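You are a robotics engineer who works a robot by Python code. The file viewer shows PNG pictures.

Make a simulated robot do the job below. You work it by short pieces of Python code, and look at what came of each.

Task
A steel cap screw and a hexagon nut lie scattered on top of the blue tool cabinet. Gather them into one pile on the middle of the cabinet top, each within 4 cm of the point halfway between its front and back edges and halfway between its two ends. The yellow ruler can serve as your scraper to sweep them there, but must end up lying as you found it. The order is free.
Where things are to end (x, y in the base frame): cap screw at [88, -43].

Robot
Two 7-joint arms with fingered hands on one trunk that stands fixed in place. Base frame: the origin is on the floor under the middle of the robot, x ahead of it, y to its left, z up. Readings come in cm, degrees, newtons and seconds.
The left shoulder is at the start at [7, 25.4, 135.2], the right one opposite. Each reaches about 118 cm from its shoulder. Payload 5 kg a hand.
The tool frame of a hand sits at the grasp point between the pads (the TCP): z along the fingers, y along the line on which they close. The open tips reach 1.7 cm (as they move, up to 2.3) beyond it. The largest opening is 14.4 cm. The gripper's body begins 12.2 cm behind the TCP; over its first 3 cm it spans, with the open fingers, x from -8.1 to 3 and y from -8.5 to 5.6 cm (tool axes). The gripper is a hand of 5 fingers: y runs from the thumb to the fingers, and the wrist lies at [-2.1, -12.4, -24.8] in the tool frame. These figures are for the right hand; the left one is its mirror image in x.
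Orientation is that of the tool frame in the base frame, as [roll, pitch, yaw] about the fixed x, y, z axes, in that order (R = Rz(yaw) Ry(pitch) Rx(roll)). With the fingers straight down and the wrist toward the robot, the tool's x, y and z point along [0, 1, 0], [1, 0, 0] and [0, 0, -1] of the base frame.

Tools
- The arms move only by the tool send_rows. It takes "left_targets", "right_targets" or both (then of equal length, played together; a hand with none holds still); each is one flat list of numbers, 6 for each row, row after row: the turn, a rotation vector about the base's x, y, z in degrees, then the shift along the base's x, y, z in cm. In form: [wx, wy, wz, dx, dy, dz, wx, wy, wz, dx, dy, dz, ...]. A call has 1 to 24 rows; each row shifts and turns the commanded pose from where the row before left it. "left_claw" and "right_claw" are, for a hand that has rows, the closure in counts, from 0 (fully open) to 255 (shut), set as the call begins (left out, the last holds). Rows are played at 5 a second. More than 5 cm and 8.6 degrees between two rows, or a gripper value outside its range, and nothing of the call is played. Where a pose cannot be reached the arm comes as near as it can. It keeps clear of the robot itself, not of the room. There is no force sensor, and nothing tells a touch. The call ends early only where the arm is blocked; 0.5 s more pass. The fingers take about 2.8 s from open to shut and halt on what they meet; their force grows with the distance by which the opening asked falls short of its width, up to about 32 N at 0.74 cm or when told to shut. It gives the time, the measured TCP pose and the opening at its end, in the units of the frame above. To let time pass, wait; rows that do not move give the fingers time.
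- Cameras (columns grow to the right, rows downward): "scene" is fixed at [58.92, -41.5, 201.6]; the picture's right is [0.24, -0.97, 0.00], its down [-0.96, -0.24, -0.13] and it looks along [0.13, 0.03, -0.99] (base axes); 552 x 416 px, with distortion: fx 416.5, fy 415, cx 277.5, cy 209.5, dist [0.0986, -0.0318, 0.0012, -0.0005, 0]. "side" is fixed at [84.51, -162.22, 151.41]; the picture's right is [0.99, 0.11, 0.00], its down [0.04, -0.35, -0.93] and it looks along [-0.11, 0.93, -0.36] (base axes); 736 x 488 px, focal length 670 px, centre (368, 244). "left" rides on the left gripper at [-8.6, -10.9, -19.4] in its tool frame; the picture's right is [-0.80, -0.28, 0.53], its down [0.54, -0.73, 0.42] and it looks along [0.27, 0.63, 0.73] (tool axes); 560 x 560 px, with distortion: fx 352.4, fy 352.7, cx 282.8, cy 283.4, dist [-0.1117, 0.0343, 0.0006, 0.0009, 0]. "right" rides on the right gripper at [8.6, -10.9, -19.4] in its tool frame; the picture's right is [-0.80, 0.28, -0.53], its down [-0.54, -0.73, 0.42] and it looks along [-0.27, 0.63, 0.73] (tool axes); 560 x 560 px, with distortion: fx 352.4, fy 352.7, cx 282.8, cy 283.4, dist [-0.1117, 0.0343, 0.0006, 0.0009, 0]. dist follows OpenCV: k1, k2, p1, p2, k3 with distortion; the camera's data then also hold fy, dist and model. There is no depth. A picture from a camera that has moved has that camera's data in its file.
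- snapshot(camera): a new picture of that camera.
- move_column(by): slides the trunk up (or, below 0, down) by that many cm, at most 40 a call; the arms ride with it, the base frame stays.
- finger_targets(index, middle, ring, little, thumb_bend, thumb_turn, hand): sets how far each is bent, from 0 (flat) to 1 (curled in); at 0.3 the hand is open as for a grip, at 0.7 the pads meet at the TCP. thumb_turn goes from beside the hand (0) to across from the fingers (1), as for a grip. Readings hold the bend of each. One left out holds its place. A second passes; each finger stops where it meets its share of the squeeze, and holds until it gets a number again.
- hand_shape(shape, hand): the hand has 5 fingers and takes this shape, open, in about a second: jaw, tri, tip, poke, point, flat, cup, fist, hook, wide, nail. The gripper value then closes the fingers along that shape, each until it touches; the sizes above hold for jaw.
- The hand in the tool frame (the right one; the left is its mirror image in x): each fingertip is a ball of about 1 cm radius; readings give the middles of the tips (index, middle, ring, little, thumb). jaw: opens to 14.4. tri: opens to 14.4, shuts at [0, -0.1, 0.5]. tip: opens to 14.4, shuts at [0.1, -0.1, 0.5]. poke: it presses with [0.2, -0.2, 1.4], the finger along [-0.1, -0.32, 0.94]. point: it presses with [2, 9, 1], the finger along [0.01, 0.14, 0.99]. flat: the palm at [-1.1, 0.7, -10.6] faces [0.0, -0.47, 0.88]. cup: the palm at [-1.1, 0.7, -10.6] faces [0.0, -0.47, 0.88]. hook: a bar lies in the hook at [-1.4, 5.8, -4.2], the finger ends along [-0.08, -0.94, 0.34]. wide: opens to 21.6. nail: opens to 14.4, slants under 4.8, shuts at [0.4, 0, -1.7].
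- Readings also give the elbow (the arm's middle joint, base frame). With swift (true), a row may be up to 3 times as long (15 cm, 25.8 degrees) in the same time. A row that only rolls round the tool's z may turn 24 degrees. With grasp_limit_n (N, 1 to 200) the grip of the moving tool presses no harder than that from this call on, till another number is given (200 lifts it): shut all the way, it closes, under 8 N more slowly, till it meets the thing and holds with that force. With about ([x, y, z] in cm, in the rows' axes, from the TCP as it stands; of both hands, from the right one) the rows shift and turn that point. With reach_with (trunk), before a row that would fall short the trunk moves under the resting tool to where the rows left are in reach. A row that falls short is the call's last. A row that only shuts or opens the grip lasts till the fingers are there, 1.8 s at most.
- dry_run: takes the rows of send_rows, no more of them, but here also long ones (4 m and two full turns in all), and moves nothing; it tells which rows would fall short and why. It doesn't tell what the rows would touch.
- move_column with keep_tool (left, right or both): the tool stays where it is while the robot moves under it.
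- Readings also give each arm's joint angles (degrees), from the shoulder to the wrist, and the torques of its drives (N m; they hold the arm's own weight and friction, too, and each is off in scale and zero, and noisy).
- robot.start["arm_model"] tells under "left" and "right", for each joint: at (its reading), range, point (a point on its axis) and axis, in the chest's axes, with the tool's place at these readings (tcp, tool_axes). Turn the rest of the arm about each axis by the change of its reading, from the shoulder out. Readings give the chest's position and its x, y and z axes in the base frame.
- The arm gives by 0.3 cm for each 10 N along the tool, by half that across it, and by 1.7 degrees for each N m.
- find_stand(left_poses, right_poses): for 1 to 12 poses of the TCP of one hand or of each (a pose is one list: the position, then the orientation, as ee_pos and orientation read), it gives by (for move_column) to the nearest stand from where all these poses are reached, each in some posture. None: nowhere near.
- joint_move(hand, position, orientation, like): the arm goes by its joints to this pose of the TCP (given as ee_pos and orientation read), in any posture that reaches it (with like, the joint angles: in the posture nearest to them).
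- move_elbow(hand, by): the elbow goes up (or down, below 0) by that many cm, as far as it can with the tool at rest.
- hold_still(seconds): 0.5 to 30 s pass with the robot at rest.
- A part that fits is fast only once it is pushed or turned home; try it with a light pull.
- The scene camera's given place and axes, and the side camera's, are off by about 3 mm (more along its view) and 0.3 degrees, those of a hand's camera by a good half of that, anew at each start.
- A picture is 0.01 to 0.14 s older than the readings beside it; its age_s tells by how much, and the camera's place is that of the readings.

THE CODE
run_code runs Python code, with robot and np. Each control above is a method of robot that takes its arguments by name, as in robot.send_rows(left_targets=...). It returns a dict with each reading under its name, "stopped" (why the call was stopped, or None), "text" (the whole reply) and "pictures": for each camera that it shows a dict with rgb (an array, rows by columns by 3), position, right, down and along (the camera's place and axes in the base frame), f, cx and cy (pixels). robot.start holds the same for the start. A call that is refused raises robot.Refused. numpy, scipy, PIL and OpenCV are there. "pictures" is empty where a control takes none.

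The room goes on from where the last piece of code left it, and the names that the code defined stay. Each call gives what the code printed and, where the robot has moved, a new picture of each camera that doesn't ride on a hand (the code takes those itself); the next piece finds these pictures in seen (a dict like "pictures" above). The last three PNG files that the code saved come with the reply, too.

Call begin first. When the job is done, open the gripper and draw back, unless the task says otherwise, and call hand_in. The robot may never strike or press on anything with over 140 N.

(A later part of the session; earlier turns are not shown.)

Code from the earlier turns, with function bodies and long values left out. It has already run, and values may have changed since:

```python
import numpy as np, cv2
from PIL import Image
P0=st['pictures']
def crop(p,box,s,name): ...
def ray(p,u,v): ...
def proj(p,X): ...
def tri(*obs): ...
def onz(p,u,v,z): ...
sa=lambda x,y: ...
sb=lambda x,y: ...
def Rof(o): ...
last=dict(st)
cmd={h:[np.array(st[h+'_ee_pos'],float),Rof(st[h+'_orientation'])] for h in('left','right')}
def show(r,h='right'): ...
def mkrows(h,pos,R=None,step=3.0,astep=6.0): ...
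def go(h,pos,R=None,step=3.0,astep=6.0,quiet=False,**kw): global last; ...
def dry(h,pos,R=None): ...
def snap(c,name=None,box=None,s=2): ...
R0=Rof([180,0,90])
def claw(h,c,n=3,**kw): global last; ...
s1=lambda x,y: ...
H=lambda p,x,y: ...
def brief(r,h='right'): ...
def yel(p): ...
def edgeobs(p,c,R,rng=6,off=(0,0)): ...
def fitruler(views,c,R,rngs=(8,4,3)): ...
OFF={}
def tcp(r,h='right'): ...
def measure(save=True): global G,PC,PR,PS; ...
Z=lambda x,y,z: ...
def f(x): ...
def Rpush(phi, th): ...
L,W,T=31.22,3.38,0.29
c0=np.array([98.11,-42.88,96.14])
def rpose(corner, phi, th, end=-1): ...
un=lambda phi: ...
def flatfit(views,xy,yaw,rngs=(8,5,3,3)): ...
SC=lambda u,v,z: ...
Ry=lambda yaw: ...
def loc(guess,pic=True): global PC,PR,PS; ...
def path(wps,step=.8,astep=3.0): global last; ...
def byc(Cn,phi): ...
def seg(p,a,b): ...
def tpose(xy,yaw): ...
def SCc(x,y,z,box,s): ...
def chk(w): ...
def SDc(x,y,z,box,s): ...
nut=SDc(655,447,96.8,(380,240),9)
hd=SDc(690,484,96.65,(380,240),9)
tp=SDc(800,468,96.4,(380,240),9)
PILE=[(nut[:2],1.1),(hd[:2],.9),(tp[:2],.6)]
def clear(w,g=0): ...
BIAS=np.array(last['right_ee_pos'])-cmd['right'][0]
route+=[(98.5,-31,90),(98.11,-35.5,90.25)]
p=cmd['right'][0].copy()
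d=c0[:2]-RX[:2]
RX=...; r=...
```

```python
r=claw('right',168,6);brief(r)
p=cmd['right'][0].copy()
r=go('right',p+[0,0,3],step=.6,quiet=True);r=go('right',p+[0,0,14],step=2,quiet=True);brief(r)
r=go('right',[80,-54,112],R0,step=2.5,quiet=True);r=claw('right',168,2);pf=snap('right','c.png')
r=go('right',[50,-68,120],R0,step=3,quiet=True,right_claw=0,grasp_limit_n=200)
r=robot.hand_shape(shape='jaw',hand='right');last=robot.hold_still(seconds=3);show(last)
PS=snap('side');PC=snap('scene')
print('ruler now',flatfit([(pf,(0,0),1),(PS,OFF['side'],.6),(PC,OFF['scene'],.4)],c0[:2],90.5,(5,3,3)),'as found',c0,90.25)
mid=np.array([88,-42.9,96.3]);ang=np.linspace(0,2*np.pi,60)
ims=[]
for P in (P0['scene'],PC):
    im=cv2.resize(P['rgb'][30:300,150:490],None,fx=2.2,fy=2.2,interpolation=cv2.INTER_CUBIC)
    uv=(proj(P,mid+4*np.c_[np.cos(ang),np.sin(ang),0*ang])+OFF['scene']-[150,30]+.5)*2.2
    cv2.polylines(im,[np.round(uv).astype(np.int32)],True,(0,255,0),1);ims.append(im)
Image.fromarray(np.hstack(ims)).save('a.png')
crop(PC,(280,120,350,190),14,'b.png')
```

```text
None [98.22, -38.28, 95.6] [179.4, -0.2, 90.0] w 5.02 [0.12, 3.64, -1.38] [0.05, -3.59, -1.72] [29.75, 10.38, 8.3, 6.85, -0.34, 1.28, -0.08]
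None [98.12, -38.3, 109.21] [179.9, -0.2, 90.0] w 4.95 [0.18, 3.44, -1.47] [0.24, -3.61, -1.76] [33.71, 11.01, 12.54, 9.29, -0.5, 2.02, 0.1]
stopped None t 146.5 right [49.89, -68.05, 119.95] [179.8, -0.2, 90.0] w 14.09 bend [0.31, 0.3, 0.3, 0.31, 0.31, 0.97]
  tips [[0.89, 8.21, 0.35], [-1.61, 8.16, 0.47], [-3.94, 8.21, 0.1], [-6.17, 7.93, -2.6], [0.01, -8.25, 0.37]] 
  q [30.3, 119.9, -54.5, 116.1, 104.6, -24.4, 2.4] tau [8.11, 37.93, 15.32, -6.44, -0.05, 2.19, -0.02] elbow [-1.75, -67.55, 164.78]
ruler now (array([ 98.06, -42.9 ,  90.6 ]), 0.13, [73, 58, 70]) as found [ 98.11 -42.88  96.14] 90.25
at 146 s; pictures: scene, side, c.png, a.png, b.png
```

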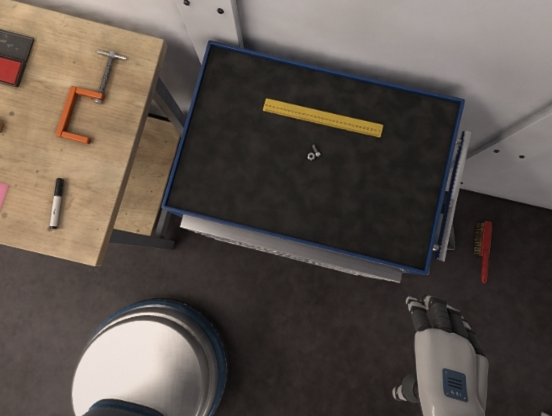

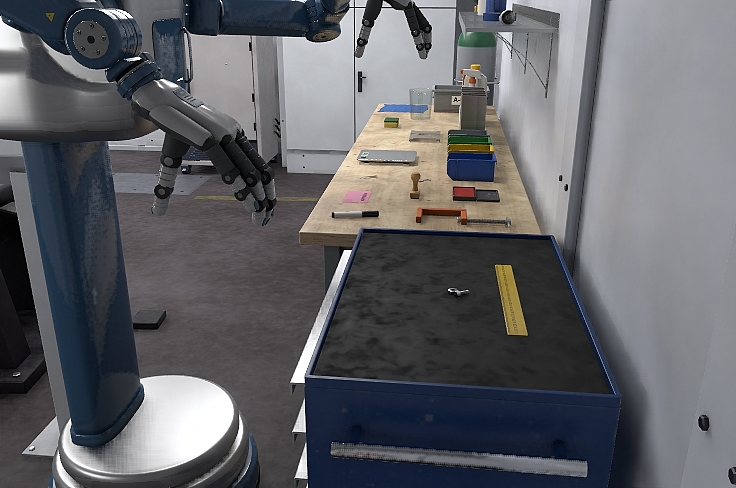

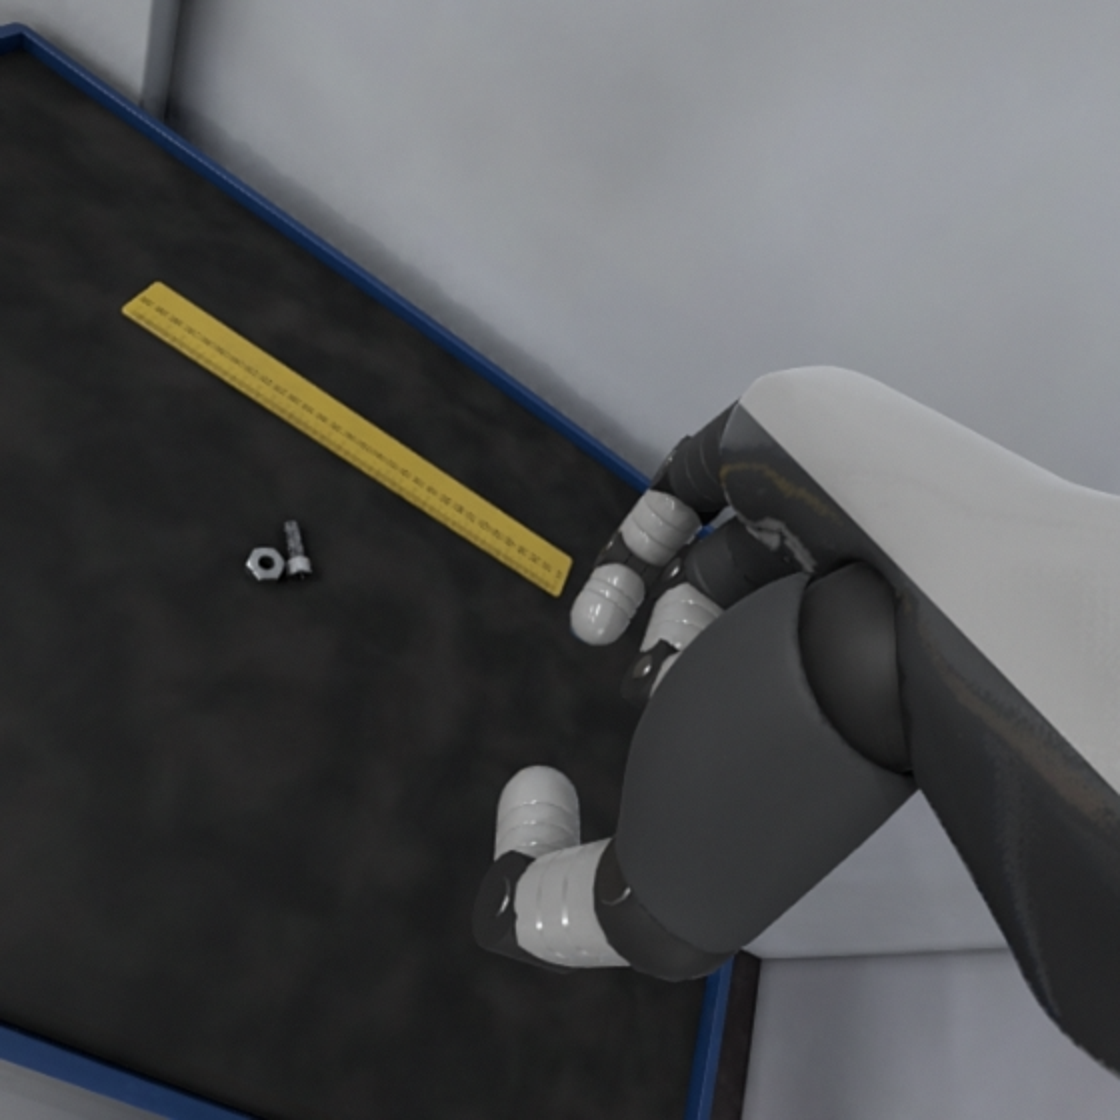

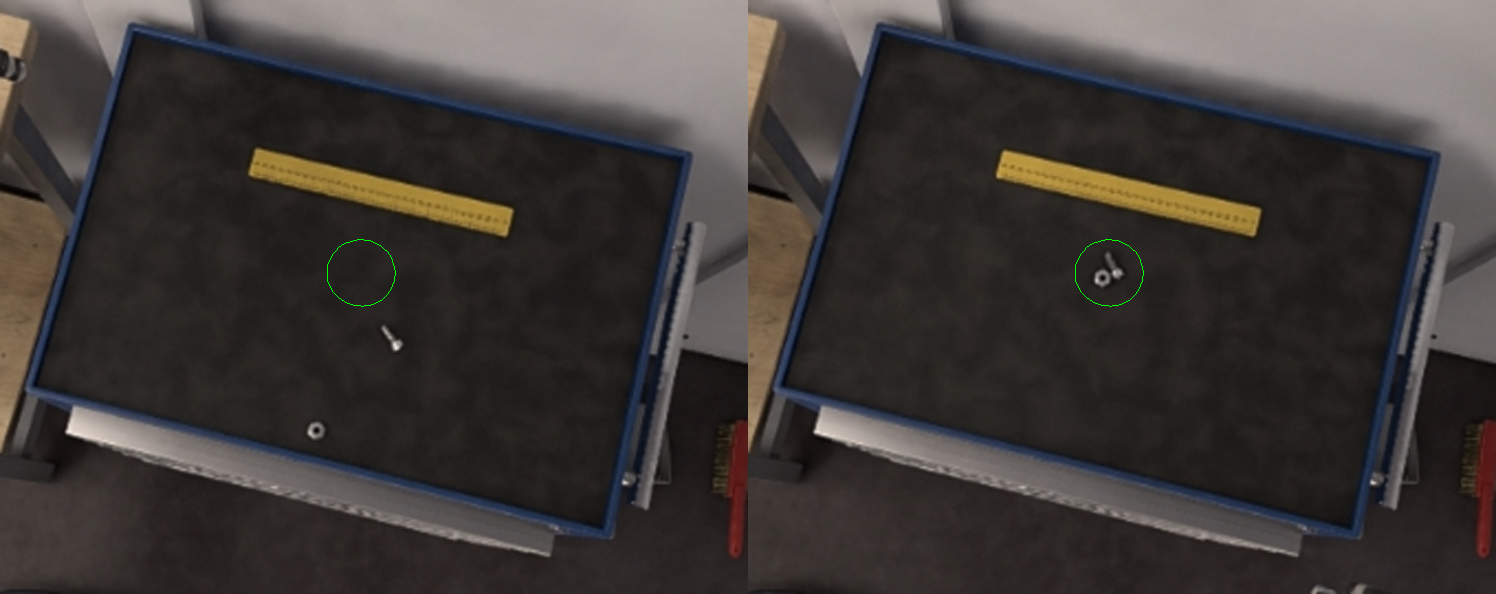

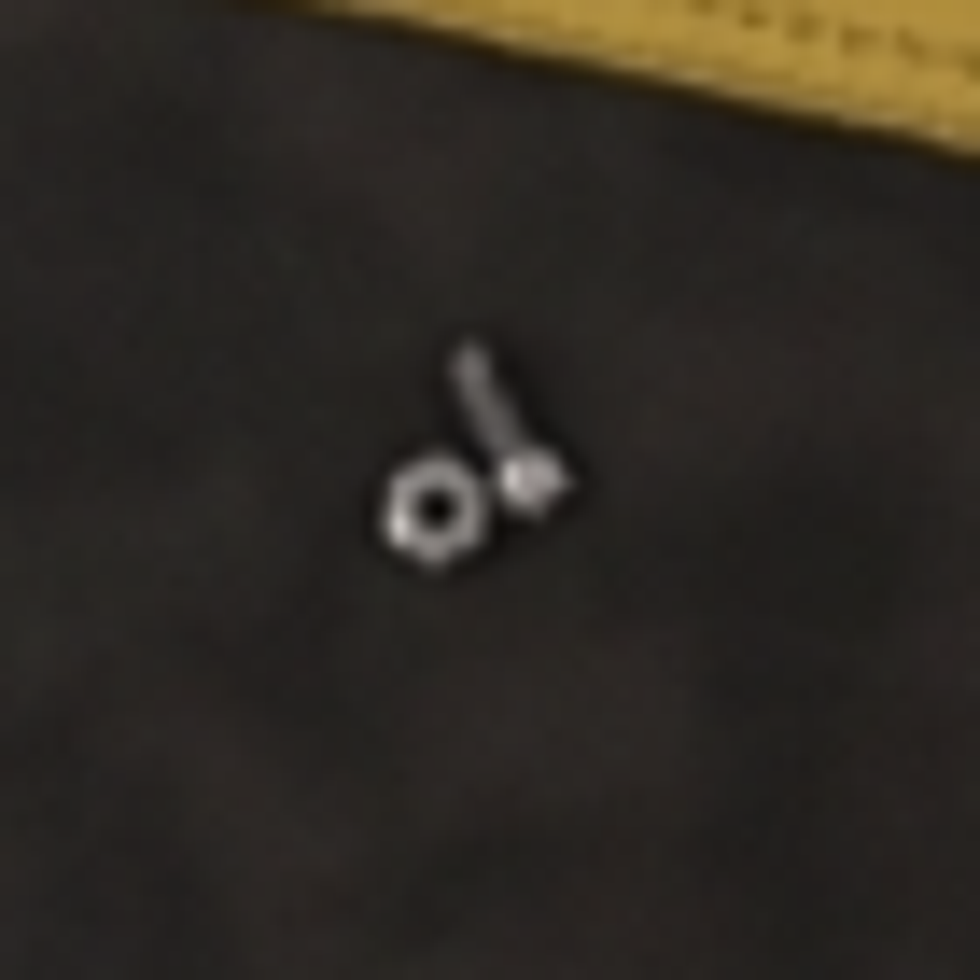

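Request:
hand_in()

```text
Handed in.
```

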